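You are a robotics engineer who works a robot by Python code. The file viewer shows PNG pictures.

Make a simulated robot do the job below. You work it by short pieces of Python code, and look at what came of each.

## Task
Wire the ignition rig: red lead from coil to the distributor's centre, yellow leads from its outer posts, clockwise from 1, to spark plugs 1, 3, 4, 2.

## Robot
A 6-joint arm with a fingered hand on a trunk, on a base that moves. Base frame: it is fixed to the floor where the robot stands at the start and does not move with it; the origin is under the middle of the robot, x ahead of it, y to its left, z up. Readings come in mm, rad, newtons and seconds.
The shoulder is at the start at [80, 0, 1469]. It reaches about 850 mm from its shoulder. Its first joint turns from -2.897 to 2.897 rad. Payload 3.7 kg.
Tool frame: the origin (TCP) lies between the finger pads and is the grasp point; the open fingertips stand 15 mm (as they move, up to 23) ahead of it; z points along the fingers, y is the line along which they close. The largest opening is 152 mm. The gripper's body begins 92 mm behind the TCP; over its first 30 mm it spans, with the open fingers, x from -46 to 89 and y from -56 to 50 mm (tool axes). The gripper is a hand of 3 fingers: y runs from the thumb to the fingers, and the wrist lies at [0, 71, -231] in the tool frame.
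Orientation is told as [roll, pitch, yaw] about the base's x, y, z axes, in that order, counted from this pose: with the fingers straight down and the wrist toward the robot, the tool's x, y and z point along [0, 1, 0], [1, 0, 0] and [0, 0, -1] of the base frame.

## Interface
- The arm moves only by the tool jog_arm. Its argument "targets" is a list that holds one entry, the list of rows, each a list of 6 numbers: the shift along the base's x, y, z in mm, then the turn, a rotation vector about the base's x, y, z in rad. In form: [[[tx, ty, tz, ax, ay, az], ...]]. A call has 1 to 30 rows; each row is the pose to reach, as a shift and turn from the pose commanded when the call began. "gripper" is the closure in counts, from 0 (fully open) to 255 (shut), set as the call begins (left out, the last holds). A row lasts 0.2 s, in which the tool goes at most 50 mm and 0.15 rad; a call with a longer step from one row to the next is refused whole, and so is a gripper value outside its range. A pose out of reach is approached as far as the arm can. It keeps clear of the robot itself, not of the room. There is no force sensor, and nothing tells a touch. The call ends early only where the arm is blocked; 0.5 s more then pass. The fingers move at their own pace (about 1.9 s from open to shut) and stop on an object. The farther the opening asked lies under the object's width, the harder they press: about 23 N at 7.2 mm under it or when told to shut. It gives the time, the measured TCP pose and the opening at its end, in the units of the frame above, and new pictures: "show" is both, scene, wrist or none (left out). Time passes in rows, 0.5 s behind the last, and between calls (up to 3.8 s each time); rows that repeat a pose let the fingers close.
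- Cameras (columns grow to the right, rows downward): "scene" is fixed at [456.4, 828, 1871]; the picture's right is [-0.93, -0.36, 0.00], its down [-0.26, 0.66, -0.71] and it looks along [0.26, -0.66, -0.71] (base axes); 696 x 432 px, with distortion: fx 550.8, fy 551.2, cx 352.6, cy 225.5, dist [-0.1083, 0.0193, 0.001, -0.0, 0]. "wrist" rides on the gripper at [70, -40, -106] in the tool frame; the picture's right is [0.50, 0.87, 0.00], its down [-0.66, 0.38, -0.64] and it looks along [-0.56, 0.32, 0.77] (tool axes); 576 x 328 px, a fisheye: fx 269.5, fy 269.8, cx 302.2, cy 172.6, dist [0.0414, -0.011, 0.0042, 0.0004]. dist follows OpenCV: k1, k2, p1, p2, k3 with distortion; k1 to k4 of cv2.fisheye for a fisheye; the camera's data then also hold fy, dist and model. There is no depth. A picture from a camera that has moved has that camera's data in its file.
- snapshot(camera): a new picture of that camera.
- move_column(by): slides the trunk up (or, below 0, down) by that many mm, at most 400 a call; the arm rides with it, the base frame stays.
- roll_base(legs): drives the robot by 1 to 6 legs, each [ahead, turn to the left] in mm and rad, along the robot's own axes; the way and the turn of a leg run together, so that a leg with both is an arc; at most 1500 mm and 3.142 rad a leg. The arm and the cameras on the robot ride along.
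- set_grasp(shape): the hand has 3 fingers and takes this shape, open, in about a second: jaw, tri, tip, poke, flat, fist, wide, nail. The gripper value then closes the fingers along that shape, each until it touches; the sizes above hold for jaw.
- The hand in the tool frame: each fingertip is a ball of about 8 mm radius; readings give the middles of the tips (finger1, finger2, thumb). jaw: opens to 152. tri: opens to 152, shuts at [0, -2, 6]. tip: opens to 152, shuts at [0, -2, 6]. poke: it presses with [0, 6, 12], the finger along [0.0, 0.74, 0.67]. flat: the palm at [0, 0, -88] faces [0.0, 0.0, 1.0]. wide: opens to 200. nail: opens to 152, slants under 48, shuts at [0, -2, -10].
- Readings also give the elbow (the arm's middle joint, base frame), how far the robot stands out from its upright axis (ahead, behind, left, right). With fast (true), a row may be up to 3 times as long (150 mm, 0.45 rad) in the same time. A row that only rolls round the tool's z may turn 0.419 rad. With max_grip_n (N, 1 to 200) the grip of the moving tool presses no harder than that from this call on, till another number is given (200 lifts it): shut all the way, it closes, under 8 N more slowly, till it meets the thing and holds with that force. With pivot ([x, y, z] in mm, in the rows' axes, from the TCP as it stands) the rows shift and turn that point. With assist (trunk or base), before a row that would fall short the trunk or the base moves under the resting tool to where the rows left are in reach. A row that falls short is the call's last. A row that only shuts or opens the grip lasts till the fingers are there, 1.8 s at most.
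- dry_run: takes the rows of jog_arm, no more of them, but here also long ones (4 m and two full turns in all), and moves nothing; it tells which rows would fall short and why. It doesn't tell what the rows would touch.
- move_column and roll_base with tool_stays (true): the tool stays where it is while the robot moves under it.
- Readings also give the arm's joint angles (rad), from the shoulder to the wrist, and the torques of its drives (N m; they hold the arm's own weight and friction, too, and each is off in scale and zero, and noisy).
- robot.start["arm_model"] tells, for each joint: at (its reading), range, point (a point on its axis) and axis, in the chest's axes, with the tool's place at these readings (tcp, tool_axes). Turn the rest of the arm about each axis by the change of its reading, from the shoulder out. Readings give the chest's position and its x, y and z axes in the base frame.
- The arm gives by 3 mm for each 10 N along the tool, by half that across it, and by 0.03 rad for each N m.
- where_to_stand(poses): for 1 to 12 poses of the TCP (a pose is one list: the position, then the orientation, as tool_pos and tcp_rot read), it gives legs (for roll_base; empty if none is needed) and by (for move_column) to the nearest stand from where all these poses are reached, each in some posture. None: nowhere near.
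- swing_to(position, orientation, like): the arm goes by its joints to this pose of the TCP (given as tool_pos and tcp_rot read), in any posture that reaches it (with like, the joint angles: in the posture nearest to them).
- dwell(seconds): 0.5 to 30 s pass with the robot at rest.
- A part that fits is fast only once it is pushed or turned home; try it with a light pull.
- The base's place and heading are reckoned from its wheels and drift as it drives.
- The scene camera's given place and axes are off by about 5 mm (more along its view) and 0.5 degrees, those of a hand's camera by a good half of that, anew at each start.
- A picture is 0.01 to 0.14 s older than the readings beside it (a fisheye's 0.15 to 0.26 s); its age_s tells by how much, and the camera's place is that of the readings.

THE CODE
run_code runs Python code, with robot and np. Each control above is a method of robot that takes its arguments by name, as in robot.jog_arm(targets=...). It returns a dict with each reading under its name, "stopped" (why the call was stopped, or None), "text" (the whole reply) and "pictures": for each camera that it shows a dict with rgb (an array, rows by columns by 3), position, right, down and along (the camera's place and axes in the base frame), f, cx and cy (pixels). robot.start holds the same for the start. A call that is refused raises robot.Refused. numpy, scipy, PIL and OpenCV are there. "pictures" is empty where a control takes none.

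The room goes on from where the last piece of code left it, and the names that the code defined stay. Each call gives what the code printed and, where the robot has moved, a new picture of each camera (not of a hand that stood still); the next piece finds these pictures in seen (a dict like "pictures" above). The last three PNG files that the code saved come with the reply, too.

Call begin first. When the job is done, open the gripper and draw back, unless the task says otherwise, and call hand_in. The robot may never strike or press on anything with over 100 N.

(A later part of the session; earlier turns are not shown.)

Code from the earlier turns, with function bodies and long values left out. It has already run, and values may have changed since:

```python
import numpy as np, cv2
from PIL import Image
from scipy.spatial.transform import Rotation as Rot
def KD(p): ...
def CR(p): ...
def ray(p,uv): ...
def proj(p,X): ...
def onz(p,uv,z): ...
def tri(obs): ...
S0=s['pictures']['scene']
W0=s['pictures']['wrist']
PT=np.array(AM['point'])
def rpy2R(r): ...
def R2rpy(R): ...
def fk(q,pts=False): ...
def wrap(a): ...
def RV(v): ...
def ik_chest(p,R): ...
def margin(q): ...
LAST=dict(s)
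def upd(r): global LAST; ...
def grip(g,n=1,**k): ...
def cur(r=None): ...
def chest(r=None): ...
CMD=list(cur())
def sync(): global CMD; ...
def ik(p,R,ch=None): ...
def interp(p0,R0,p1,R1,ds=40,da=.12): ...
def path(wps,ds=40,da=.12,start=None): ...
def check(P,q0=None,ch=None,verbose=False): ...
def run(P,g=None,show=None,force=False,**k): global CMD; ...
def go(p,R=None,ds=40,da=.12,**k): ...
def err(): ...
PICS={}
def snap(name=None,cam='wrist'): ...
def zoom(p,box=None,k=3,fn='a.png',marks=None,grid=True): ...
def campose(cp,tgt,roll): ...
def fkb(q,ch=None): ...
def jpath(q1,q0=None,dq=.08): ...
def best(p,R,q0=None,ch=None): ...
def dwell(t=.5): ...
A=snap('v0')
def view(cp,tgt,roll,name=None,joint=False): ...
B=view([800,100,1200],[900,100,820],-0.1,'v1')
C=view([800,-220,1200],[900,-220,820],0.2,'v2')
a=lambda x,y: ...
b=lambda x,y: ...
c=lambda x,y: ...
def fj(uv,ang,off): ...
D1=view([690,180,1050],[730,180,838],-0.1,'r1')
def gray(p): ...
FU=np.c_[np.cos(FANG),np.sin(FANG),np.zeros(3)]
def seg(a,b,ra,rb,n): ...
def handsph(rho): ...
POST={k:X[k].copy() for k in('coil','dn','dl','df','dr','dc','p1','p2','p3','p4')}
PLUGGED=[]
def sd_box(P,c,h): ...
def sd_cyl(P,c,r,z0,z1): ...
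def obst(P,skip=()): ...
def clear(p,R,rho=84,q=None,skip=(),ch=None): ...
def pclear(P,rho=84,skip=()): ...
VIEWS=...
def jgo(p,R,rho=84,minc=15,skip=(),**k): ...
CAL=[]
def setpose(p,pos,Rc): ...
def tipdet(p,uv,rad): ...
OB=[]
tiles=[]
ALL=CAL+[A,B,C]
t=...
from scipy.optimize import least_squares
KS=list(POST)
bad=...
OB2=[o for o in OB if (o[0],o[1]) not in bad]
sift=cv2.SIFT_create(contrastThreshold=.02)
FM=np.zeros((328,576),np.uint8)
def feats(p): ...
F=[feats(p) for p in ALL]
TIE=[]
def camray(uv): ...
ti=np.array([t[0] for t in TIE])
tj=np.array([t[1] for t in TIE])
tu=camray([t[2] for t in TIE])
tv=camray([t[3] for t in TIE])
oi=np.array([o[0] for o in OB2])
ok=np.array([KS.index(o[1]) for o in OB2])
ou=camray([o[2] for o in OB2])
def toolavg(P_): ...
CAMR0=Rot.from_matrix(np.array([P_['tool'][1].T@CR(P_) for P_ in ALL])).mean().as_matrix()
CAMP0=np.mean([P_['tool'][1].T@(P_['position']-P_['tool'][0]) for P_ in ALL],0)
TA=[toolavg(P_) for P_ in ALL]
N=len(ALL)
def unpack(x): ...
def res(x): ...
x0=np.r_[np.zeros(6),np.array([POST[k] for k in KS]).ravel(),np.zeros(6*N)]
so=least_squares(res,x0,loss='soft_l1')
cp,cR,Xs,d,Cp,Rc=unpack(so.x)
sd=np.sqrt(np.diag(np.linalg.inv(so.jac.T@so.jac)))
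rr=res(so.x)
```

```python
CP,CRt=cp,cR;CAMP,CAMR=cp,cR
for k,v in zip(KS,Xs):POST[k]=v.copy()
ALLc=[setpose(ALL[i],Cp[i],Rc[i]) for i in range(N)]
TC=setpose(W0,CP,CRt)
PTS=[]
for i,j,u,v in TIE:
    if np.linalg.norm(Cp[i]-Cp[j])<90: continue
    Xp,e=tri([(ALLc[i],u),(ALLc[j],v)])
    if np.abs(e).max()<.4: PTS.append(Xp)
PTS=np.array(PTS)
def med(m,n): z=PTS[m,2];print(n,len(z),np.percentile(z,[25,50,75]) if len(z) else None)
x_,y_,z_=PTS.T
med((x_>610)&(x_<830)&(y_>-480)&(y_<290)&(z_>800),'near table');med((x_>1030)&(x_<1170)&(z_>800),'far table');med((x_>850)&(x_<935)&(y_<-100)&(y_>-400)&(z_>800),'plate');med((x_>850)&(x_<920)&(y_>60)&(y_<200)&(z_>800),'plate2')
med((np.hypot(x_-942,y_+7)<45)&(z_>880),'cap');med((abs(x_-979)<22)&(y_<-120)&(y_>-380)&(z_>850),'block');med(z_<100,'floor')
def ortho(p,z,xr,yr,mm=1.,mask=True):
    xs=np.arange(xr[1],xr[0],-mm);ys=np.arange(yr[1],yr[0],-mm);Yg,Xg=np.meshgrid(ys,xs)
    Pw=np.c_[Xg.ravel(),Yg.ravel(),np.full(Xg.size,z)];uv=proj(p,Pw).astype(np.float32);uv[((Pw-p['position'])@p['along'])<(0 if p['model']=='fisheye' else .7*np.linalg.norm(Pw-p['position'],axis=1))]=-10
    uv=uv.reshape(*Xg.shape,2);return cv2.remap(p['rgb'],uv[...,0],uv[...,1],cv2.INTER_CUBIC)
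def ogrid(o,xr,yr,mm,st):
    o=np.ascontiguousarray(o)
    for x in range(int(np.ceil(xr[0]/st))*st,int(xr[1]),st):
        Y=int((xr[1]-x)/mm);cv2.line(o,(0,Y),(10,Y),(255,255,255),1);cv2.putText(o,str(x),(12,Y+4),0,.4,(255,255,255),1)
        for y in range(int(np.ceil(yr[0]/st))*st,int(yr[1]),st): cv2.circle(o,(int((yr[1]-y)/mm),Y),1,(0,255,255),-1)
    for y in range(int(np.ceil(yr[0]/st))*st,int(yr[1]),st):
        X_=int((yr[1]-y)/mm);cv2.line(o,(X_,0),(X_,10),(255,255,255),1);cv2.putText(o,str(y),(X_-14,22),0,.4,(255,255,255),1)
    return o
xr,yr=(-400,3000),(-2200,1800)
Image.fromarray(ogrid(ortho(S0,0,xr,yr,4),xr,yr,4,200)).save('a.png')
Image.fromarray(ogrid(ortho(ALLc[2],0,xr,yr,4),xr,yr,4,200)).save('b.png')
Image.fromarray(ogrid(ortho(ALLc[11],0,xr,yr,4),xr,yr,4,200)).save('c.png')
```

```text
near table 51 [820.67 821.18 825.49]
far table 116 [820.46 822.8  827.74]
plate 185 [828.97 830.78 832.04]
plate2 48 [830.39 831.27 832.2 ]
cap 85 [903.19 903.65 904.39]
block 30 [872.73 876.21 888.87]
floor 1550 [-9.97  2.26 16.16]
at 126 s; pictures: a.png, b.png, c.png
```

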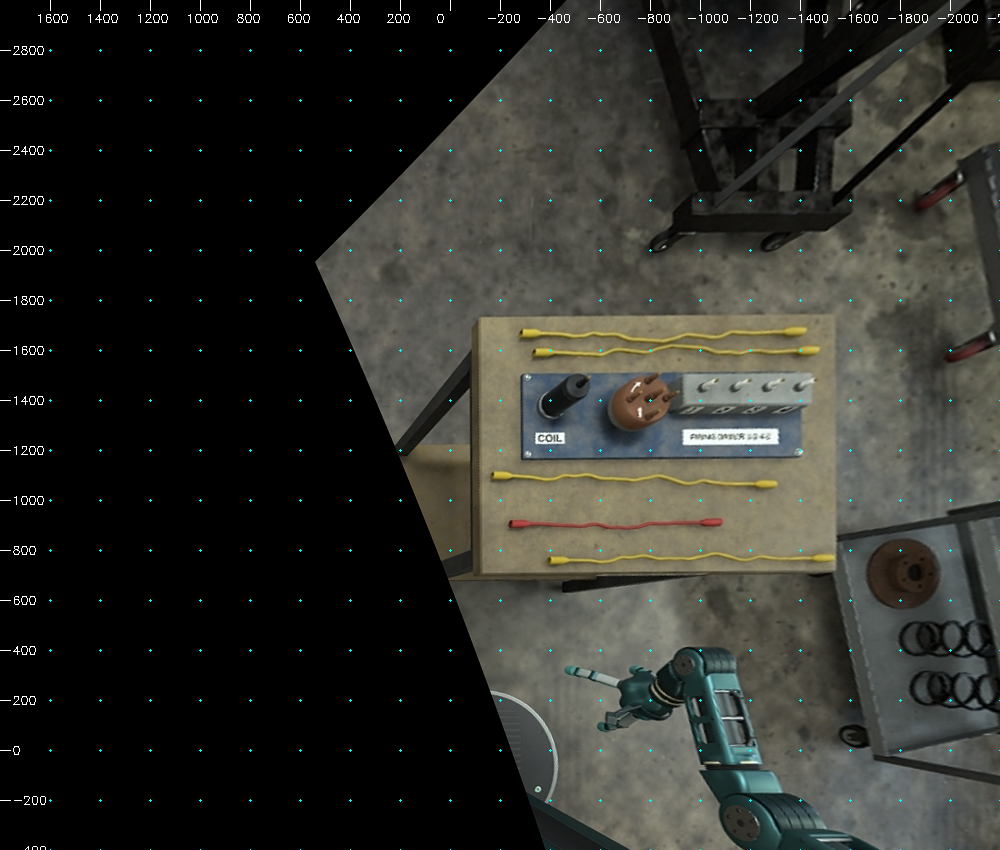

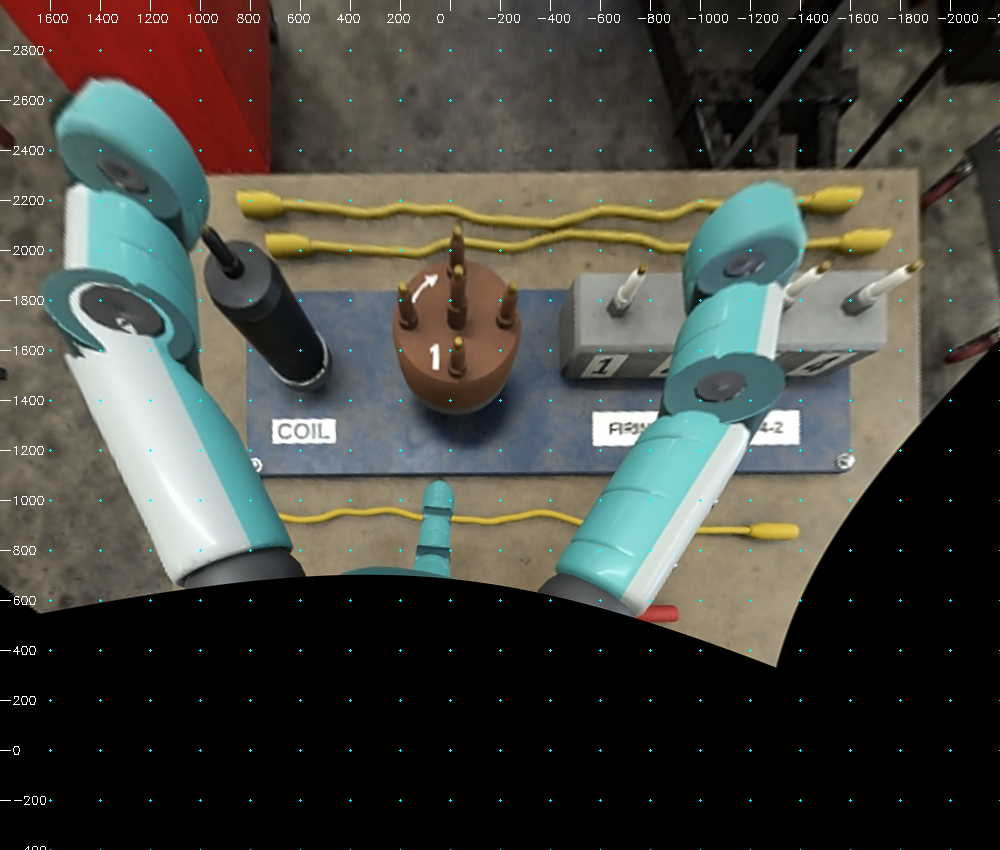

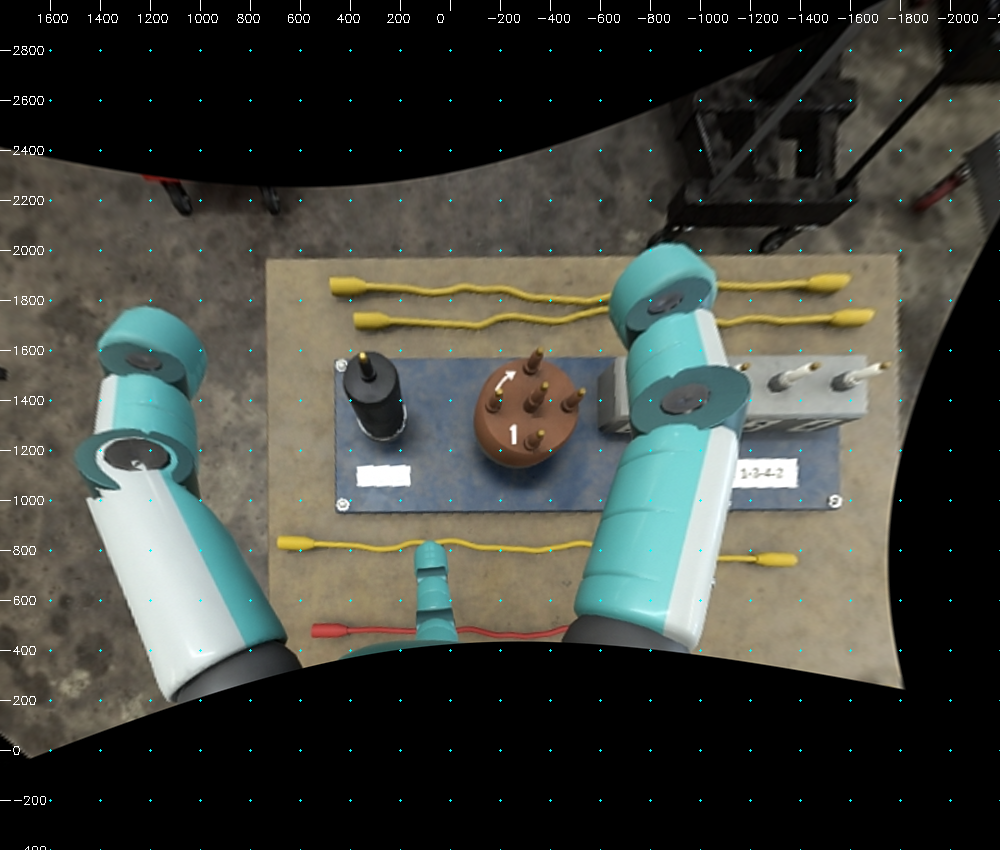

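```python
ZT=821.
def obst(P,skip=()):
    o={'table':sd_box(P,[886,-98,ZT-25],[290,403,25]),'plate':sd_box(P,[940,-105,ZT],[100,320,10]),
       'cap':sd_cyl(P,POST['dc'],51,ZT,903.5),'can':sd_cyl(P,POST['coil'],28,ZT,POST['coil'][2]-26),
       'block':sd_box(P,[979,-248,ZT],[30,136,873-ZT])}
    for k,v in POST.items():
        if k in skip: continue
        o[k]=sd_cyl(P,v,8 if k in PLUGGED else 6,ZT,v[2]+(45 if k in PLUGGED else 1))
    return o
def calib(p):
    t=toolavg(p);o=setpose(p,t[0]+t[1]@CP,t[1]@CRt);o['T']=t;return o
def shot(name=None,wait=.5):
    if wait: dwell(wait)
    p=snap();p['fk']=fkb(LAST['joint angles']);p=calib(p)
    if name:PICS[name]=p
    return p
UP=np.array([0,0,1.])
def hv(deg): return np.array([np.cos(np.radians(deg)),np.sin(np.radians(deg)),0])
def graspR(a,h,beta,top='thumb'):
    b=np.radians(beta);z=a*np.cos(b)-h*np.sin(b);u=a*np.sin(b)+h*np.cos(b);w=np.cross(z,u)
    an={'thumb':-np.pi/2,'f1':np.pi/6,'f2':5*np.pi/6}[top]
    x=np.cos(an)*u-np.sin(an)*w;return np.array([x,np.cross(z,x),z]).T
def gpose(mouth,a,h,beta,top='thumb',s_=25,rho=18.5):
    R=graspR(a,h,beta,top);u=a*np.sin(np.radians(beta))+h*np.cos(np.radians(beta))
    pin=np.array(mouth,float)-a*s_;return pin+.5*rho*u-6*R[:,2],R
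def feas(p,R,ch,rho=22,skip=()):
    so=[q for q in ik(p,R,ch) if margin(q)>0]
    if not so: return None
    q=max(so,key=margin);return q
xr,yr=(580,1200),(-520,320)
Image.fromarray(ogrid(ortho(S0,829,xr,yr,.6),xr,yr,.6,50)).save('a.png')
for top in('thumb','f1'):
  for zc in(1469,1370,1270,1170):
    ch=(np.array([300,-60,zc]),np.eye(3));print(top,zc)
    s_=''
    for nm,m,ad in[('rR',(708,-232),-90),('rL',(702,236),90),('y1R',(630,-475),-90),('y1L',(622,150),90),('y2R',(790,-350),-90),('y2L',(808,277),90)]:
        p,R=gpose([*m,829],hv(ad),UP,45,top);q=feas(p,R,ch);s_+=f" {nm}:"+('no' if q is None else f'{margin(q):.2f}')
    print(s_)
    for k in('coil','dc','dn','dl','p1','p3'):
        print('   ',k,[hd for hd in range(0,360,15) if (q:=feas(*gpose(POST[k]-[0,0,10],-UP,hv(hd),45,top),ch)) is not None and margin(q)>.1])
```

```text
thumb 1469
 rR:no rL:no y1R:0.49 y1L:0.40 y2R:no y2L:no
    coil [165, 180, 195, 210, 225, 240]
    dc [120, 135, 150, 165, 180, 195, 210, 225, 240]
    dn [120, 135, 150, 165, 180, 195, 210, 225, 240, 255]
    dl [135, 150, 165, 180, 195, 210, 225, 240]
    p1 [150, 165, 180, 195]
    p3 []
thumb 1370
 rR:0.27 rL:0.63 y1R:1.06 y1L:0.35 y2R:0.59 y2L:0.31
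    coil [150, 165, 180, 195, 210, 225, 240, 255]
    dc [105, 120, 135, 150, 225, 240, 255, 270]
    dn [90, 105, 120, 135, 240, 255, 270, 285]
    dl [120, 135, 150, 165, 180, 195, 210, 225, 240, 255, 270]
    p1 [120, 135, 150, 165, 180, 195, 210, 225]
    p3 [120, 135, 150, 165, 180, 195]
thumb 1270
 rR:0.23 rL:0.60 y1R:0.80 y1L:0.31 y2R:0.56 y2L:0.66
    coil [135, 270]
    dc [90, 270, 285]
    dn [75, 300]
    dl [105, 270, 285]
    p1 [105, 120, 225, 240]
    p3 [105, 120, 135, 180, 195, 210]
thumb 1170
 rR:0.23 rL:0.54 y1R:0.51 y1L:0.30 y2R:0.52 y2L:0.61
    coil []
    dc []
    dn []
    dl [90]
    p1 [90, 255]
    p3 [225]
f1 1469
 rR:0.42 rL:0.45 y1R:1.14 y1L:0.16 y2R:0.84 y2L:no
    coil [180, 195, 210, 225, 240, 255]
    dc [150, 165, 180, 195, 210, 225, 240, 255]
    dn [150, 165, 180, 195, 210, 225, 240, 255]
    dl [165, 180, 195, 210, 225, 240, 255]
    p1 [165, 180, 195, 210]
    p3 [165, 180, 195]
f1 1370
 rR:0.61 rL:no y1R:0.93 y1L:no y2R:0.95 y2L:no
    coil [165, 180, 195, 210, 225, 240, 255, 270]
    dc [135, 150, 165, 180, 195, 210, 225, 240, 255, 270]
    dn [135, 150, 165, 180, 195, 210, 225, 255, 270]
    dl [150, 165, 180, 195, 210, 225, 240, 255, 270]
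    p1 [135, 150, 165, 180, 195, 210, 225, 240]
    p3 [135, 150, 165, 180, 195, 210]
f1 1270
 rR:0.44 rL:no y1R:0.59 y1L:no y2R:0.68 y2L:no
    coil [150, 165, 180, 195, 210, 225, 240, 270, 285]
    dc [150, 165, 180, 195, 210, 225, 270, 285]
    dn [150, 165, 180, 195, 210, 225, 270, 285]
    dl [150, 165, 180, 195, 210, 225, 270, 285]
    p1 [120, 135, 150, 165, 180, 195, 210, 240, 255]
    p3 [120, 135, 150, 165, 180, 195, 210, 225]
f1 1170
 rR:0.15 rL:no y1R:0.22 y1L:no y2R:0.34 y2L:no
    coil [165, 180, 195, 210, 225, 240, 255, 285]
    dc [150, 165, 180, 195, 210, 225, 240, 285]
    dn [150, 165, 180, 195, 210, 225, 240, 285, 300]
    dl [150, 165, 180, 195, 210, 225, 240, 285]
    p1 [135, 150, 165, 180, 195, 210, 255]
    p3 [120, 135, 150, 165, 180, 195, 210, 240]
at 126 s; pictures: a.png
```

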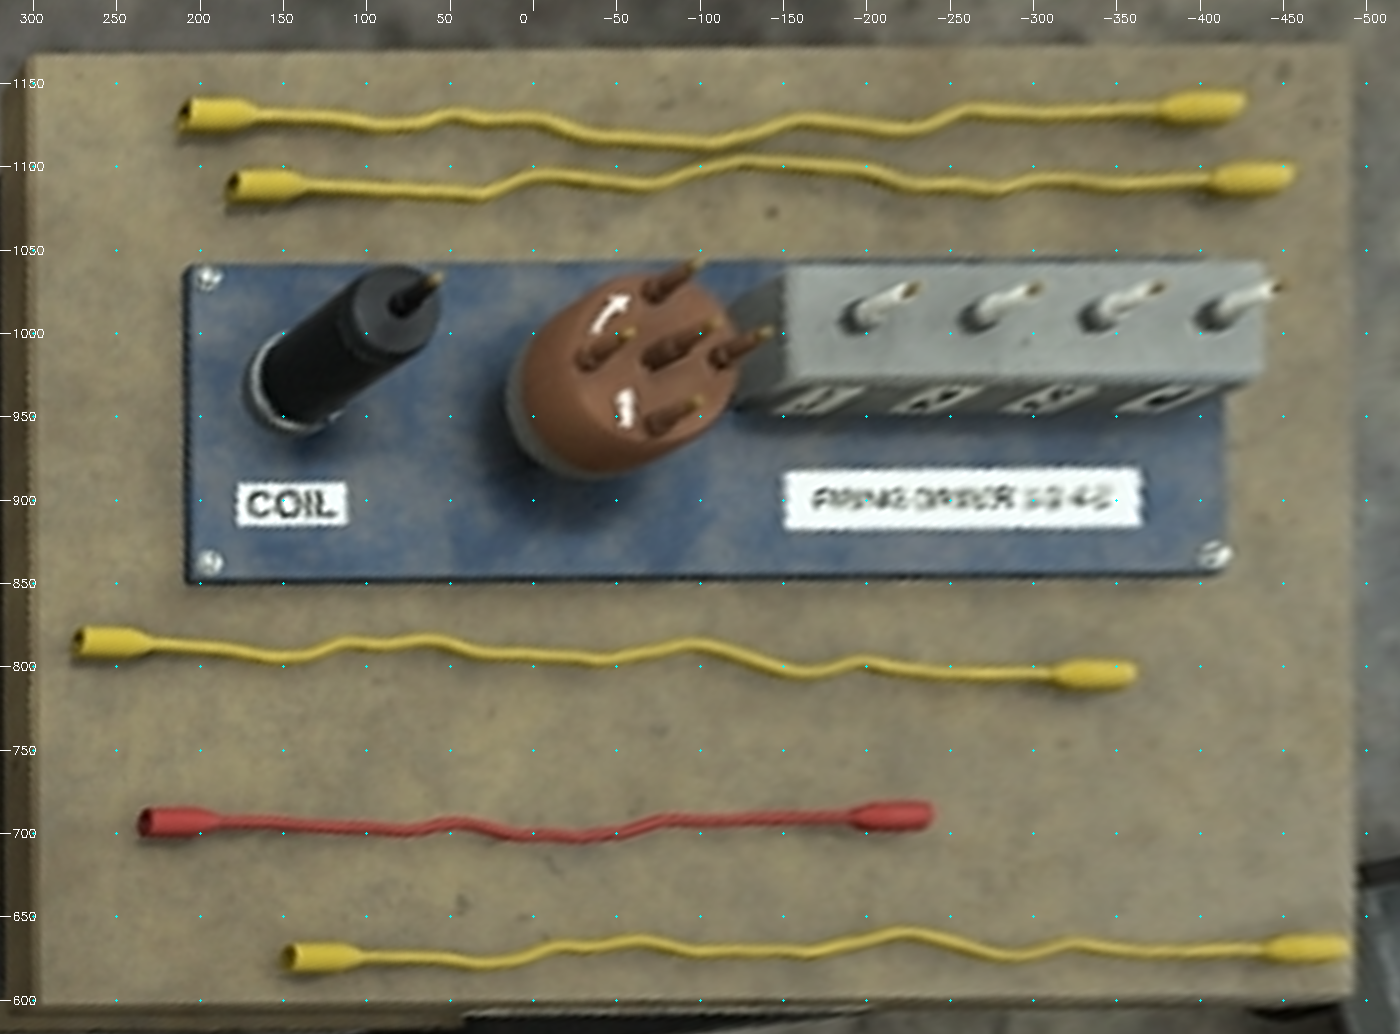

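```python
B2W=[np.eye(3),np.zeros(3)]
def cur(r=None):
    r=r or LAST; return B2W[0]@np.array(r['tool_pos'],float)+B2W[1],B2W[0]@rpy2R(r['tcp_rot'])
def chest(r=None):
    r=r or LAST; return B2W[0]@np.array(r['chest position'],float)+B2W[1],B2W[0]@np.array(r['chest axes'],float).T
def snap(name=None,cam='wrist'):
    r=robot.snapshot(camera=cam);p=dict(r['pictures'][cam])
    if cam=='wrist': p=setpose(p,B2W[0]@p['position']+B2W[1],B2W[0]@CR(p))
    p['tool']=cur();p['tips']=np.array(LAST['fingertips'])
    if name: PICS[name]=p
    return p
def run(P,g=None,show=None,force=False,**k):
    global CMD
    mm,jump,Q=check(P)
    if (mm<0.0 or jump>0.7) and not force: raise Exception(f'path bad margin {mm} jump {jump}')
    Bt=B2W[0].T
    for i in range(0,len(P),30):
        ch=P[i:i+30];rows=[[*(Bt@(p-CMD[0])),*(Bt@Rot.from_matrix(R@CMD[1].T).as_rotvec())] for p,R in ch]
        kw=dict(k)
        if g is not None and i==0: kw['gripper']=int(g)
        r=upd(robot.jog_arm(targets=[[[float(x) for x in row] for row in rows]],**kw))
        if r['stopped']:
            print(r['text']);sync();raise Exception('stopped')
        CMD=[ch[-1][0].copy(),ch[-1][1].copy()]
    return r
def sync():
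    global CMD
    CMD=list(shot()['T'])
def fingermask(tips=None):
    rho=np.hypot(*np.array(LAST['fingertips'] if tips is None else tips)[:,:2].T).mean();m=np.zeros((328,576),np.uint8)
    for x,y,z,r in handsph(rho)[:48]:
        c=np.array([x,y,z]);uv=proj(TC,c);cv2.circle(m,(int(uv[0]),int(uv[1])),int(290*np.arcsin(min(.9,(r+3)/np.linalg.norm(c-CP)))),255,-1)
    return m
XR,YR=(590,1180),(-505,310)
def zsurf(x,y): return np.where((x>852)&(x<1038)&(y>-412)&(y<207),831.,821.)
def ofeat(p):
    xs=np.arange(XR[1],XR[0],-1.);ys=np.arange(YR[1],YR[0],-1.);Yg,Xg=np.meshgrid(ys,xs)
    Pw=np.c_[Xg.ravel(),Yg.ravel(),zsurf(Xg.ravel(),Yg.ravel())];uv=proj(p,Pw).astype(np.float32).reshape(*Xg.shape,2)
    o=cv2.remap(p['rgb'],uv[...,0],uv[...,1],cv2.INTER_CUBIC)
    ok=np.full(p['rgb'].shape[:2],255,np.uint8) if p['model']!='fisheye' else 255-fingermask(p['tips'])
    hs=cv2.cvtColor(p['rgb'],cv2.COLOR_RGB2HSV);ok[(hs[...,1]>135)&((hs[...,0]<35)|(hs[...,0]>165))]=0
    m=cv2.erode(cv2.remap(ok,uv[...,0],uv[...,1],cv2.INTER_NEAREST),np.ones((9,9),np.uint8))
    g=cv2.createCLAHE(3,(8,8)).apply(cv2.cvtColor(o,cv2.COLOR_RGB2GRAY))
    k,d=cv2.SIFT_create(contrastThreshold=.015).detectAndCompute(g,m)
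    if d is None: return np.zeros((0,3)),np.zeros((0,128),np.float32)
    pt=np.array([x.pt for x in k])-.25;x,y=XR[1]-pt[:,1],YR[1]-pt[:,0]
    return np.c_[x,y,zsurf(x,y)],d
RF=[ofeat(p) for i,p in enumerate(ALLc) if i!=10]
# keep the points that two reference views agree on
MAPX=[];MAPD=[]
for i in range(len(RF)):
    keep=np.zeros(len(RF[i][0]),bool)
    for j in range(len(RF)):
        if i==j: continue
        for m,n in cv2.BFMatcher().knnMatch(RF[i][1],RF[j][1],k=2):
            if m.distance<.8*n.distance and np.linalg.norm(RF[i][0][m.queryIdx]-RF[j][0][m.trainIdx])<1.3: keep[m.queryIdx]=True
    MAPX.append(RF[i][0][keep]);MAPD.append(RF[i][1][keep])
MAPX=np.vstack(MAPX);MAPD=np.vstack(MAPD);print(len(MAPX))
def matches(p,gate):
    Xq,d=ofeat(p);D=np.sqrt(np.maximum((d**2).sum(1)[:,None]+(MAPD**2).sum(1)[None]-2*d@MAPD.T,0))
    D[np.linalg.norm(Xq[:,None,:2]-MAPX[None,:,:2],axis=2)>gate]=1e9;j=D.argmin(1);ok=D.min(1)<230
    Xq,Xm=Xq[ok],MAPX[j[ok]]
    M,inl=cv2.estimateAffinePartial2D(Xq[:,:2].astype(np.float32),Xm[:,:2].astype(np.float32),ransacReprojThreshold=2.5,maxIters=5000);inl=inl.ravel()>0
    return Xq[inl],Xm[inl]
def refine(p,gate=10,sp=1.5,sr=3.,extra=(),verbose=True):
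    Xq,Xm=matches(p,gate);uv=proj(p,Xq);w=np.ones(len(uv))
    for Xe,ue in extra: Xm=np.r_[Xm,[Xe]];uv=np.r_[uv,[ue]];w=np.r_[w,3]
    f=lambda x:setpose(p,p['position']+x[:3],RV(x[3:]/1000)@CR(p))
    so=least_squares(lambda x:np.r_[((proj(f(x),Xm)-uv)*w[:,None]).ravel()/.6,x[:3]/sp,x[3:]/sr],np.zeros(6),loss='soft_l1')
    o=f(so.x);Rt=CR(o)@CRt.T;o['T0']=p.get('T');o['T']=(o['position']-Rt@CP,Rt)
    if verbose: print('refine n',len(uv),'d',so.x,'res',np.median(np.abs(proj(o,Xm)-uv)).round(2),'tcp shift',o['T'][0]-p['T'][0] if 'T' in p else '')
    return o
def register(gate=40):
    global CMD
    p=shot();Xq,Xm=matches(p,gate);a_,b_=Xq[:,:2]-Xq[:,:2].mean(0),Xm[:,:2]-Xm[:,:2].mean(0)
    th=np.arctan2((a_[:,0]*b_[:,1]-a_[:,1]*b_[:,0]).sum(),(a_*b_).sum());Rz=RV([0,0,th]);t=np.r_[Xm[:,:2].mean(0)-Rz[:2,:2]@Xq[:,:2].mean(0),0]
    print('register n',len(Xq),'dtheta',round(th*1000,1),'shift',Xm.mean(0)-Xq.mean(0))
    B2W[0],B2W[1]=Rz@B2W[0],Rz@B2W[1]+t;CMD=[Rz@CMD[0]+t,Rz@CMD[1]]
P_=shot();refine(P_)
p,R=campose(np.array([700,40,1220.]),[800,20,830],0.1);jgo(p,R)
r=upd(robot.roll_base(legs=[[0,-0.55],[115,0],[0,0.55]]));dwell(2);sync();print(LAST['text'])
register();register(10);P_=refine(shot())
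```

```text
5059
refine n 380 d [-0.37  0.09  1.25 -0.21 -0.51 -0.47] res 0.18 tcp shift [-0.34  0.05  1.29]
t: 134.7
tool_pos: [840.8, -26.0, 1094.4]
tcp_rot: [0.89, 0.403, -2.0]
finger_gap: 151.2
shape: jaw
fingertips: [[72.9, 42.0, 7.2], [-73.1, 42.2, 6.1], [0.2, -84.8, 6.6]]
joint angles: [0.014, -0.103, 0.0, 2.091, 0.735, -0.784, 1.649]
joint torques: [-0.4, 4.91, -0.25, 5.97, 0.37, 0.8, -0.16]
elbow: [376.7, -58.9, 1122.4]
trunk travel left (down, up): [-829.0, 11.0]
robot x, y, heading: [298.2, -60.5, 0.006]
stands out: [597.0, 268.0, 304.0, 304.0]
chest position: [293.9, -59.7, 1469.2]
chest axes: [[1.0, -0.0007, 0.0], [0.0007, 1.0, 0.0], [0.0, 0.0, 1.0]]
register n 358 dtheta 0.5 shift [-1.02  0.68  0.  ]
register n 337 dtheta 0.9 shift [0.06 0.17 0.  ]
refine n 337 d [-0.14  0.57 -0.13 -1.15 -0.39 -1.43] res 0.2 tcp shift [-0.1   0.37 -0.11]
at 136 s; pictures: scene, wrist
```

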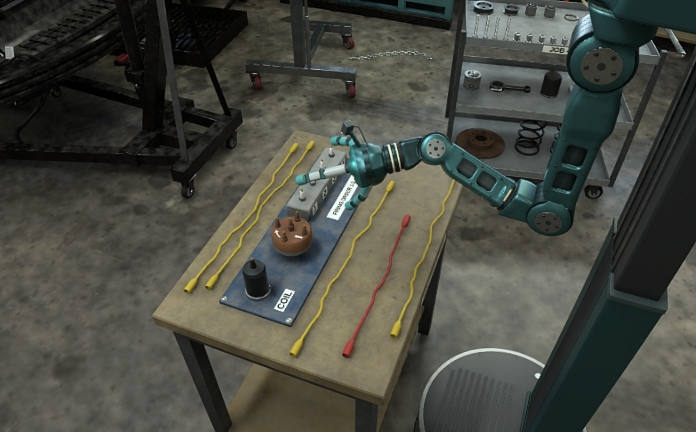

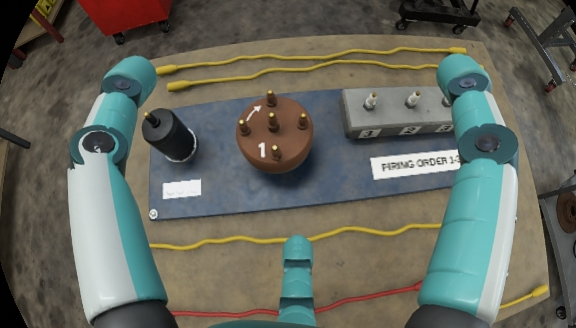

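```python
def simulate(wps,ch,rho=20,skip=()):
    out=[]
    for q0 in ik(*wps[0],ch):
        if margin(q0)<0: continue
        P=path(wps[1:],20,.06,start=wps[0]);mm,jump,Q=check(P,q0,ch)
        if mm==-9: out.append('unreach');continue
        out.append((q0.round(2).tolist(),Q[-1].round(2).tolist(),round(float(min(mm,margin(q0))),2),round(float(jump),2)))
    return out
c0=chest()
for top in('thumb','f1'):
  for zc in(1420,1370,1320):
    ch=(np.r_[c0[0][:2],zc],c0[1])
    for hd in(225,):
        g0=gpose([708,-236,829],hv(-90),UP,45,top)
        wps=[g0,(g0[0]+[0,0,70],g0[1]),gpose([800,-130,990],-UP,hv(-110),45,top),gpose(POST['dc']+[0,0,40],-UP,hv(hd),45,top),gpose(POST['dc']-[0,0,24],-UP,hv(hd),45,top)]
        print(top,zc,simulate(wps,ch),clear(*wps[-1],18,skip=['dc']),clear(*g0,19))
```

```text
thumb 1420 [([-0.17, 0.26, 0.0, 0.86, -1.41, -1.69, -1.1], [0.07, 0.59, 0.0, 1.1, 0.07, -1.63, -0.85], -0.08, 0.14)] (np.float64(7.9), 'cap') (np.float64(-0.2), 'table')
thumb 1370 [([-0.17, 0.17, 0.0, 1.21, -1.45, -1.72, -1.35], [0.07, 0.6, 0.0, 1.26, 0.07, -1.81, -0.84], -0.24, 0.09)] (np.float64(7.9), 'cap') (np.float64(-0.2), 'table')
thumb 1320 [([-0.17, 0.13, 0.0, 1.45, -1.48, -1.75, -1.56], [0.07, 0.64, 0.0, 1.38, 0.07, -1.97, -0.83], -0.39, 0.08)] (np.float64(7.9), 'cap') (np.float64(-0.2), 'table')
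f1 1420 [([0.06, -0.06, 0.0, 1.57, 2.78, 0.91, -0.69], [0.11, 0.27, 0.0, 1.34, -2.51, 0.45, 0.03], -0.54, 6.22), ([0.06, -0.06, 0.0, 1.57, -0.37, -0.91, 2.46], [0.11, 0.27, 0.0, 1.34, 0.63, -0.45, -3.11], -0.11, 6.19)] (np.float64(7.9), 'cap') (np.float64(-0.2), 'table')
f1 1370 [([0.06, -0.07, 0.0, 1.78, -0.32, -1.09, 2.38], [0.11, 0.27, 0.0, 1.53, 0.46, -0.61, -2.91], -0.12, 6.22)] (np.float64(7.9), 'cap') (np.float64(-0.2), 'table')
f1 1320 [([0.06, -0.06, 0.0, 1.95, -0.3, -1.27, 2.32], [0.11, 0.3, 0.0, 1.68, 0.37, -0.78, -2.8], -0.12, 6.23)] (np.float64(7.9), 'cap') (np.float64(-0.2), 'table')
at 136 s; pictures: none, as the robot has not moved
```

```python
def column(zc):
    global CMD
    by=zc-chest()[0][2];upd(robot.move_column(by=float(by)));dwell(1);sync()
column(1410)
def G(rho): return int(np.clip(round(255*(84-rho)/76),0,255))
g0=gpose([708,-236,829],hv(-90),UP,45,'thumb')
p,R=g0[0]+[0,0,70],g0[1]
grip(G(35))
q=best(p,R);P=jpath(q);print(q,pclear(P,35),np.array([x[0] for x in P])[::4])
jgo(p,R,35);P_=shot('a1');print(LAST['text'],err())
```

```text
[-0.17  0.14  0.    1.35 -1.47 -1.73 -1.48] (np.float64(0.27), np.float64(0.08), (np.float64(17.5), 'table')) [[ 841.99  -34.11 1028.74]
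 [ 852.71  -63.77 1012.06]
 [ 861.77  -80.66 1000.28]
 [ 868.22  -86.93  985.24]
 [ 869.36  -88.8   962.4 ]
 [ 862.05  -93.79  932.62]
 [ 844.17 -107.66  901.83]
 [ 815.77 -132.02  878.75]
 [ 779.19 -163.58  871.72]
 [ 738.49 -195.1   885.63]]
t: 150.9
tool_pos: [708.9, -212.4, 908.1]
tcp_rot: [0.003, 0.786, 1.571]
finger_gap: 55.2
shape: jaw
fingertips: [[29.8, 18.4, 5.6], [-30.2, 17.0, 6.0], [0.3, -34.4, 5.9]]
joint angles: [-0.175, 0.14, 0.0, 1.347, -1.468, -1.738, -1.473]
joint torques: [-0.71, 7.3, -0.23, 4.63, -1.15, -0.21, -0.07]
elbow: [458.3, -45.9, 1075.5]
trunk travel left (down, up): [-770.0, 70.0]
robot x, y, heading: [298.2, -60.5, 0.006]
stands out: [484.0, 268.0, 304.0, 304.0]
chest position: [293.4, -58.6, 1411.3]
chest axes: [[1.0, -0.0007, 0.0], [0.0007, 1.0, 0.0], [0.0, 0.0, 1.0]] (array([ 0.13,  1.4 , -1.68]), array([-0.6 ,  2.12, -0.6 ]))
at 151 s; pictures: scene, wrist
```

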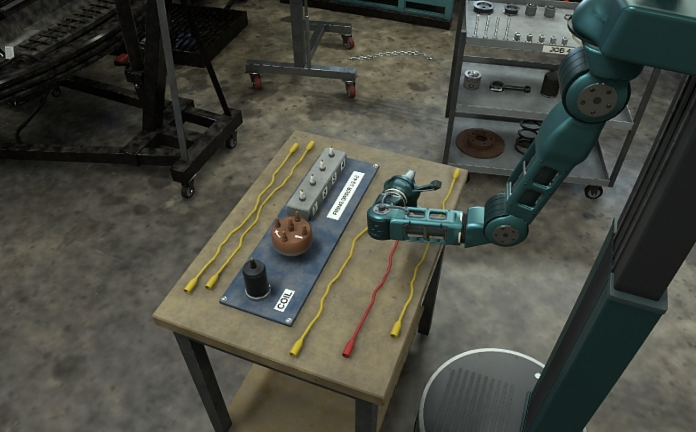

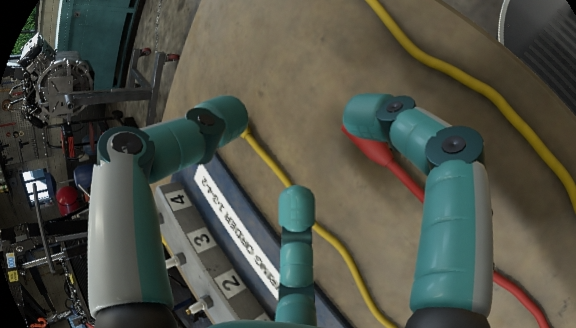

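```python
BOOT=dict(r=8.,Lc=31.,L=43.,r2=4.)
def colsc(im,col):
    f=im.astype(np.float32)+4;t=f.sum(2)
    return (f[...,0]-f[...,1])/t if col=='r' else (np.minimum(f[...,0],f[...,1])-f[...,2])/t
def silh(cam,m,a,Bt=None):
    Bt=Bt or BOOT;r,Lc,L,r2=Bt['r'],Bt['Lc'],Bt['L'],Bt['r2'];a=a/np.linalg.norm(a)
    v=cam-m;sc=-v@a;e1=v+sc*a;d=np.linalg.norm(e1);e1/=d;e2=np.cross(a,e1);P=[];Nn=[]
    for t in np.linspace(1.5,Lc-1.5,14):
        for sg in(1,-1):
            c=r/d;n=c*e1+sg*np.sqrt(1-c*c)*e2;P.append(m-a*t+r*n);Nn.append(n)
    k=(r-r2)/(L-Lc)
    for t in np.linspace(Lc+2,L-1.5,5):
        rr=r-k*(t-Lc);c=np.clip((rr-k*(sc-t))/d,-.9,.9)
        for sg in(1,-1):
            n=c*e1+sg*np.sqrt(1-c*c)*e2;P.append(m-a*t+rr*n);nn=n-a*k;Nn.append(nn/np.linalg.norm(nn))
    for ph in np.linspace(-1.15,1.15,11):
        n=np.cos(ph)*e1*(1 if sc>0 else -1)+np.sin(ph)*e2;x=m+r*n;nn=np.cross(np.cross(a,n),cam-x);nn/=np.linalg.norm(nn)
        if nn@a<0: nn=-nn
        P.append(x);Nn.append(nn)
    return np.array(P),np.array(Nn)
def fingersph(tips):
    out=[]
    for u,tp in zip(FU,np.array(tips)):
        rho=tp@u;t=(rho-22)/62;J=[u*r+[0,0,z] for r,z in[(32,-90),(56+t*17,-42-t*8),(38+t*46,-12-t*6)]]+[tp]
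        out+=seg(J[0],J[1],13,12,8)+seg(J[1],J[2],12,11,8)+seg(J[2],J[3],11,9,8)
    return np.array(out)
def occl(p,P,mg=1.):
    if 'T' not in p: return np.zeros(len(P),bool)
    S=fingersph(p['tips']);Cn=S[:,:3]@p['T'][1].T+p['T'][0]-p['position'];v=P-p['position'];L=np.linalg.norm(v,axis=1);v=v/L[:,None]
    t=v@Cn.T;d=np.sqrt(np.maximum((Cn**2).sum(1)[None]-t**2,0));return ((d<S[None,:,3]+mg)&(t<L[:,None]+2)).any(1)
from scipy.ndimage import map_coordinates
def edges(p,P,Nn,col,rng):
    sc=colsc(p['rgb'],col);uv=proj(p,P);n=proj(p,P+Nn*.5)-uv;n/=np.linalg.norm(n,axis=1)[:,None]
    ts=np.arange(-rng-2,rng+2.01,.25);S=uv[:,None]+ts[None,:,None]*n[:,None];pr=map_coordinates(sc,[S[...,1],S[...,0]],order=1,mode='nearest')
    gr=pr[:,:-8]-pr[:,8:];tt=ts[4:-4];j=(gr*np.exp(-.5*(tt/(rng*1.2))**2)).argmax(1);g=gr[np.arange(len(j)),j]
    w=np.clip(gr-.6*g[:,None],0,None)*(np.abs(tt[None]-tt[j][:,None])<2);off=(w*tt).sum(1)/(w.sum(1)+1e-9)
    return uv+off[:,None]*n,n,(g>.045)&~occl(p,P)
def fitboot(pics,m,a,col,flat=None,rngs=(8,5,3,2),shape=False,prior=None,verbose=True):
    m=np.array(m,float);a=np.array(a,float);Bt=dict(BOOT)
    for rng in rngs:
        E=[edges(p,*silh(p['position'],m,a,Bt),col,rng) for p in pics]
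        def un(x):
            a_=RV(x[3:6]/40)@a;b=dict(Bt)
            if shape:b.update(r=Bt['r']+x[6],Lc=Bt['Lc']+x[7],r2=Bt['r2']+x[8])
            return m+x[:3],a_,b
        def f(x):
            m_,a_,b=un(x);r=[(((proj(p,silh(p['position'],m_,a_,b)[0])-e)*n).sum(1))[ok]/.5 for p,(e,n,ok) in zip(pics,E)]
            r.append(x*.05)
            if flat is not None: r.append([(m_[2]-flat)*20,a_[2]*400])
            if prior is not None: r.append(prior(m_,a_))
            return np.concatenate(r)
        so=least_squares(f,np.zeros(9 if shape else 6),loss='soft_l1');m,a,Bt=un(so.x)
    if verbose: print('boot',m,a,'az',np.degrees(np.arctan2(a[1],a[0])).round(1),'n',[int(e[2].sum()) for e in E],'res',np.median(np.abs(so.fun[:sum(e[2].sum() for e in E)])*.5).round(2),Bt if shape else '')
    return m,a
def showboot(p,m,a,k=6,half=55,fn='a.png',extra=None):
    P,_=silh(p['position'],m,a);uv=proj(p,P);c=proj(p,m-a*18);mk=uv if extra is None else np.r_[uv,proj(p,np.array(extra).reshape(-1,3))]
    return zoom(p,(c[0]-half,c[1]-half,c[0]+half,c[1]+half),k,fn,marks=mk,grid=False)
D1c=refine(calib(D1))
m,a_=fitboot([D1c],[702,234,829],hv(90),'r',flat=829,shape=True);showboot(D1c,m,a_,fn='a.png');RL=(m,a_)
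go(CMD[0]+[0,0,-42]);P_=refine(shot('a2'))
m,a_=fitboot([P_],[708,-236,829],hv(-90),'r',flat=829);showboot(P_,m,a_,fn='b.png')
```

```text
refine n 58 d [ 0.58 -0.31 -0.29  2.11 -0.5  -1.8 ] res 0.18 tcp shift [ 0.65 -0.1  -0.27]
boot [701.61 234.54 829.  ] [-0.  1. -0.] az 90.0 n [49] res 0.06 {'r': np.float64(8.453232474892946), 'Lc': np.float64(30.158252406577954), 'L': 43.0, 'r2': np.float64(4.294654046488696)}
refine n 29 d [-1.09  0.26 -0.57  1.11  0.74  0.44] res 0.28 tcp shift [-1.14  0.4  -0.67]
boot [ 705.16 -230.14  829.01] [ 0. -1. -0.] az -89.8 n [49] res 0.45
at 152 s; pictures: scene, wrist, a.png, b.png
```

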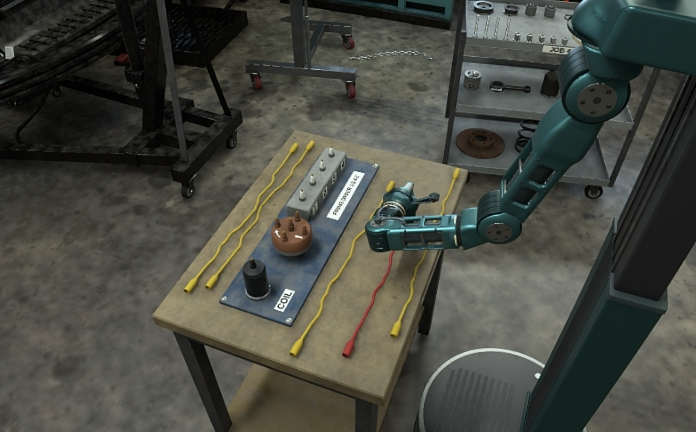

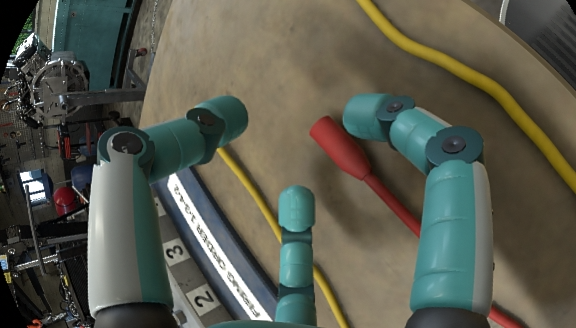

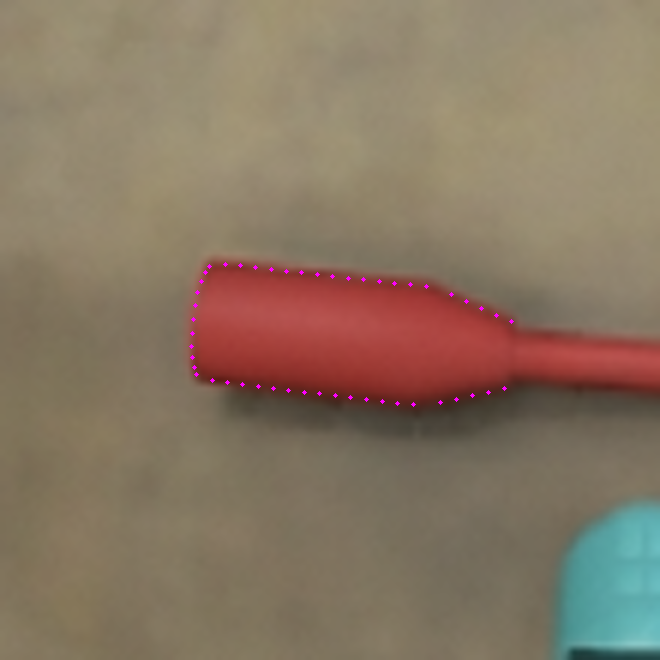

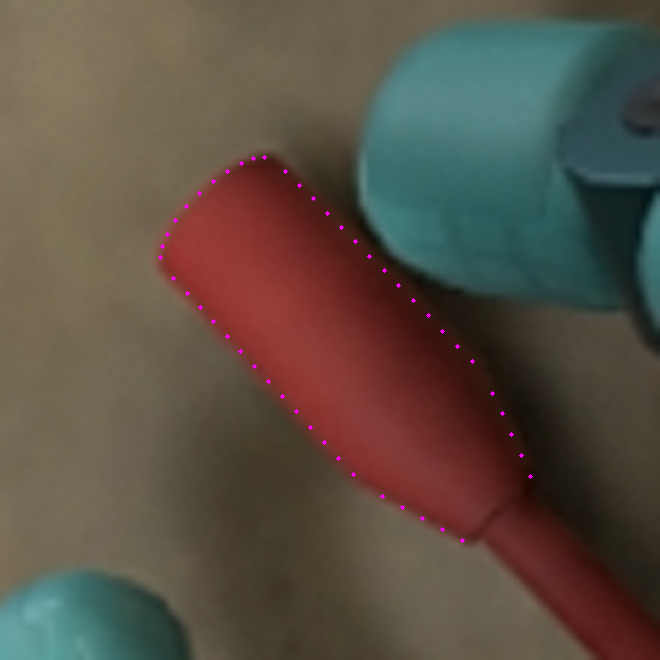

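```python
BOOT.update(r=8.35,Lc=30.,r2=4.25)
a2=P_
m,a_=fitboot([a2],m,a_,'r',flat=829.3)
def jac(q=None):
    q=np.array(LAST['joint angles'] if q is None else q);c,Cc=chest();p,R,J,Ax=fk(q,True);idx=[0,1,3,4,5,6]
    return np.array([Cc@np.cross(Ax[i],(p-J[i])/1000) for i in idx])
def tau(): return np.array(LAST['joint torques'])[[0,1,3,4,5,6]]
def force(t0,t1=None):
    J=jac();w=1/np.array([.3,.3,.25,.1,.1,.05]);return -np.linalg.lstsq(J*w[:,None],((tau() if t1 is None else t1)-t0)*w,rcond=None)[0]
def tavg():
    p,R=cur();return (p+fkb(LAST['joint angles'])[0])/2
g0=gpose(m,a_,UP,45,'thumb')
off=a2['T'][0]-CMD[0];print('off',off)
go(g0[0]+[0,0,14]-off,g0[1],g=G(25));a3=refine(shot('a3',1));m3,a3_=fitboot([a3],m,a_,'r',flat=829.3);fitboot([a2,a3],m,a_,'r')
print('tcp',a3['T'][0],'want',gpose(m3,a3_,UP,45,'thumb')[0],LAST['fingertips'])
tips=np.array(LAST['fingertips'])@a3['T'][1].T+a3['T'][0];print(tips)
zoom(a3,(200,60,420,240),5,'a.png',marks=proj(a3,tips))
```

```text
boot [ 704.97 -229.86  829.3 ] [ 0. -1. -0.] az -89.9 n [48] res 0.21 
off [-1.52  0.14 -0.99]
Traceback (most recent call last):
  File "code20", line 15, in run
    mm,jump,Q=check(P)
              ~~~~~^^^
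  File "code5", line 24, in check
    so=ik(p,R,ch)
  File "code5", line 11, in ik
    c,C=ch or chest(); return ik_chest(C.T@(np.array(p,float)-c),C.T@R)
                              ~~~~~~~~^^^^^^^^^^^^^^^^^^^^^^^^^^^^^^^^^
  File "code3", line 27, in ik_chest
    q1=AT[1]+b1-a1; q3=AT[3]+e-(a2-a1)
                                ~~^~~
TypeError: unsupported operand type(s) for -: 'dict' and 'float'
at 152 s; pictures: none, as the robot has not moved
```

```python
Pa2=a2
a2=np.arctan2((PT[5]-PT[3])[2],(PT[5]-PT[3])[0])
def _mk(f,**c):
    import types;g=dict(f.__globals__);g.update(c);return types.FunctionType(f.__code__,g)
ik_chest=_mk(ik_chest)
go(g0[0]+[0,0,14]-off,g0[1],g=G(25));Pa3=refine(shot('a3',1));m3,a3_=fitboot([Pa3],m,a_,'r',flat=829.3);fitboot([Pa2,Pa3],m,a_,'r')
print('tcp',Pa3['T'][0],'want',gpose(m3,a3_,UP,45,'thumb')[0],LAST['fingertips'])
tips=np.array(LAST['fingertips'])@Pa3['T'][1].T+Pa3['T'][0];print(tips)
zoom(Pa3,(200,60,420,240),5,'a.png',marks=proj(Pa3,tips))
```

```text
refine n 21 d [-1.02  0.39 -0.29  1.09 -0.16 -0.09] res 0.3 tcp shift [-1.01  0.49 -0.33]
boot [ 704.77 -229.85  829.3 ] [ 0. -1. -0.] az -90.0 n [38] res 0.13 
boot [ 705.19 -229.82  828.73] [ 0.03 -1.   -0.05] az -88.6 n [46, 38] res 0.21 
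tcp [ 704.45 -206.75  854.77] want [ 704.77 -207.15  840.09] [[21.2, 12.2, 5.7], [-21.5, 11.5, 6.4], [0.5, -25.1, 6.2]]
[[ 683.24 -202.13  842.13]
 [ 725.94 -203.13  842.12]
 [ 703.94 -228.9   868.11]]
at 154 s; pictures: scene, wrist, a.png
```

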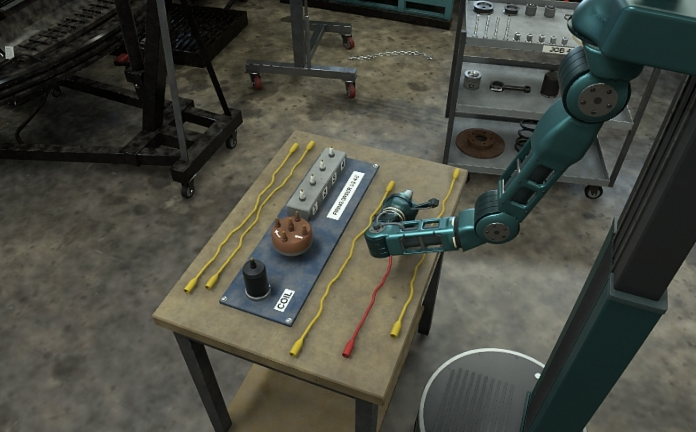

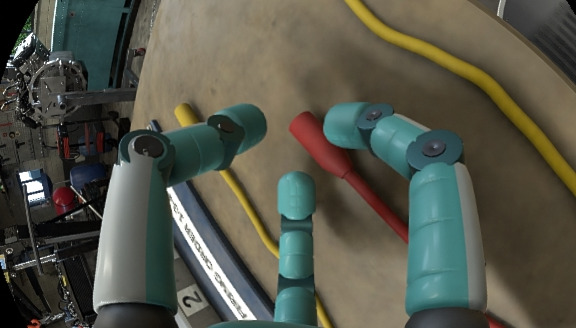

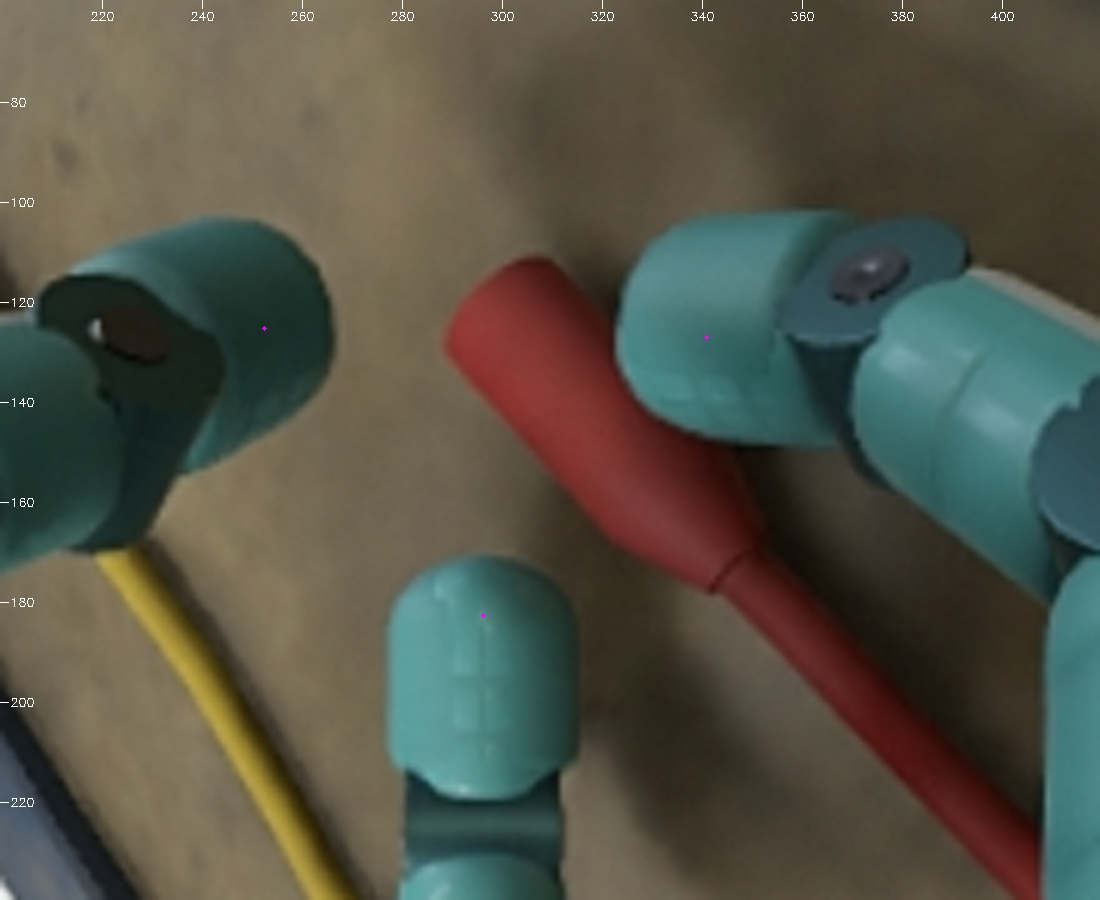

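```python
def step(d,R=None,**k):
    return go(CMD[0]+np.array(d,float),R,**k)
step([0,0,-3]);step([0,0,-2]);t0=tau();step([0,0,-1.5]);t0=(t0+tau())/2
for i in range(8):
    step([0,0,-1.5]);F_=force(t0);p,R=cur();tp=np.array(LAST['fingertips'])
    print(CMD[0][2].round(1),tavg()-CMD[0],F_,tp[:2].tolist(),((tp@R.T)+tavg())[:2,2])
    if F_[2]>5: break
Pa4=refine(shot('a4'));zoom(Pa4,(200,60,420,240),4,'a.png');print(Pa4['T'][0])
```

```text
847.1 [-1.44  0.52  0.27] [-0.09  0.58  0.42] [[21.2, 12.2, 5.7], [-21.5, 11.5, 6.4]] [834.67 834.7 ]
845.6 [ 0.48 -0.13  0.55] [-0.22  1.36  0.58] [[21.2, 12.2, 5.7], [-21.5, 11.5, 6.4]] [833.45 833.48]
844.1 [-0.24 -0.16  0.8 ] [-0.23  0.72  0.45] [[21.2, 12.2, 5.7], [-21.5, 11.5, 6.4]] [832.23 832.2 ]
842.6 [ 0.15 -0.28  0.78] [-0.18  0.69  0.4 ] [[21.2, 12.2, 5.7], [-21.5, 11.5, 6.4]] [830.71 830.68]
841.1 [ 0.03 -0.01  1.11] [ 0.46 -0.51  2.75] [[21.2, 12.2, 5.7], [-21.5, 11.5, 6.4]] [829.49 829.55]
839.6 [-0.01  0.03  2.52] [0.49 1.12 6.32] [[21.2, 12.2, 5.7], [-21.5, 11.5, 6.4]] [829.4  829.46]
refine n 14 d [-1.38  1.01 -0.28  2.04 -0.14  0.76] res 0.22 tcp shift [-1.33  1.27 -0.37]
[ 704.65 -205.92  841.52]
at 159 s; pictures: scene, wrist, a.png
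```

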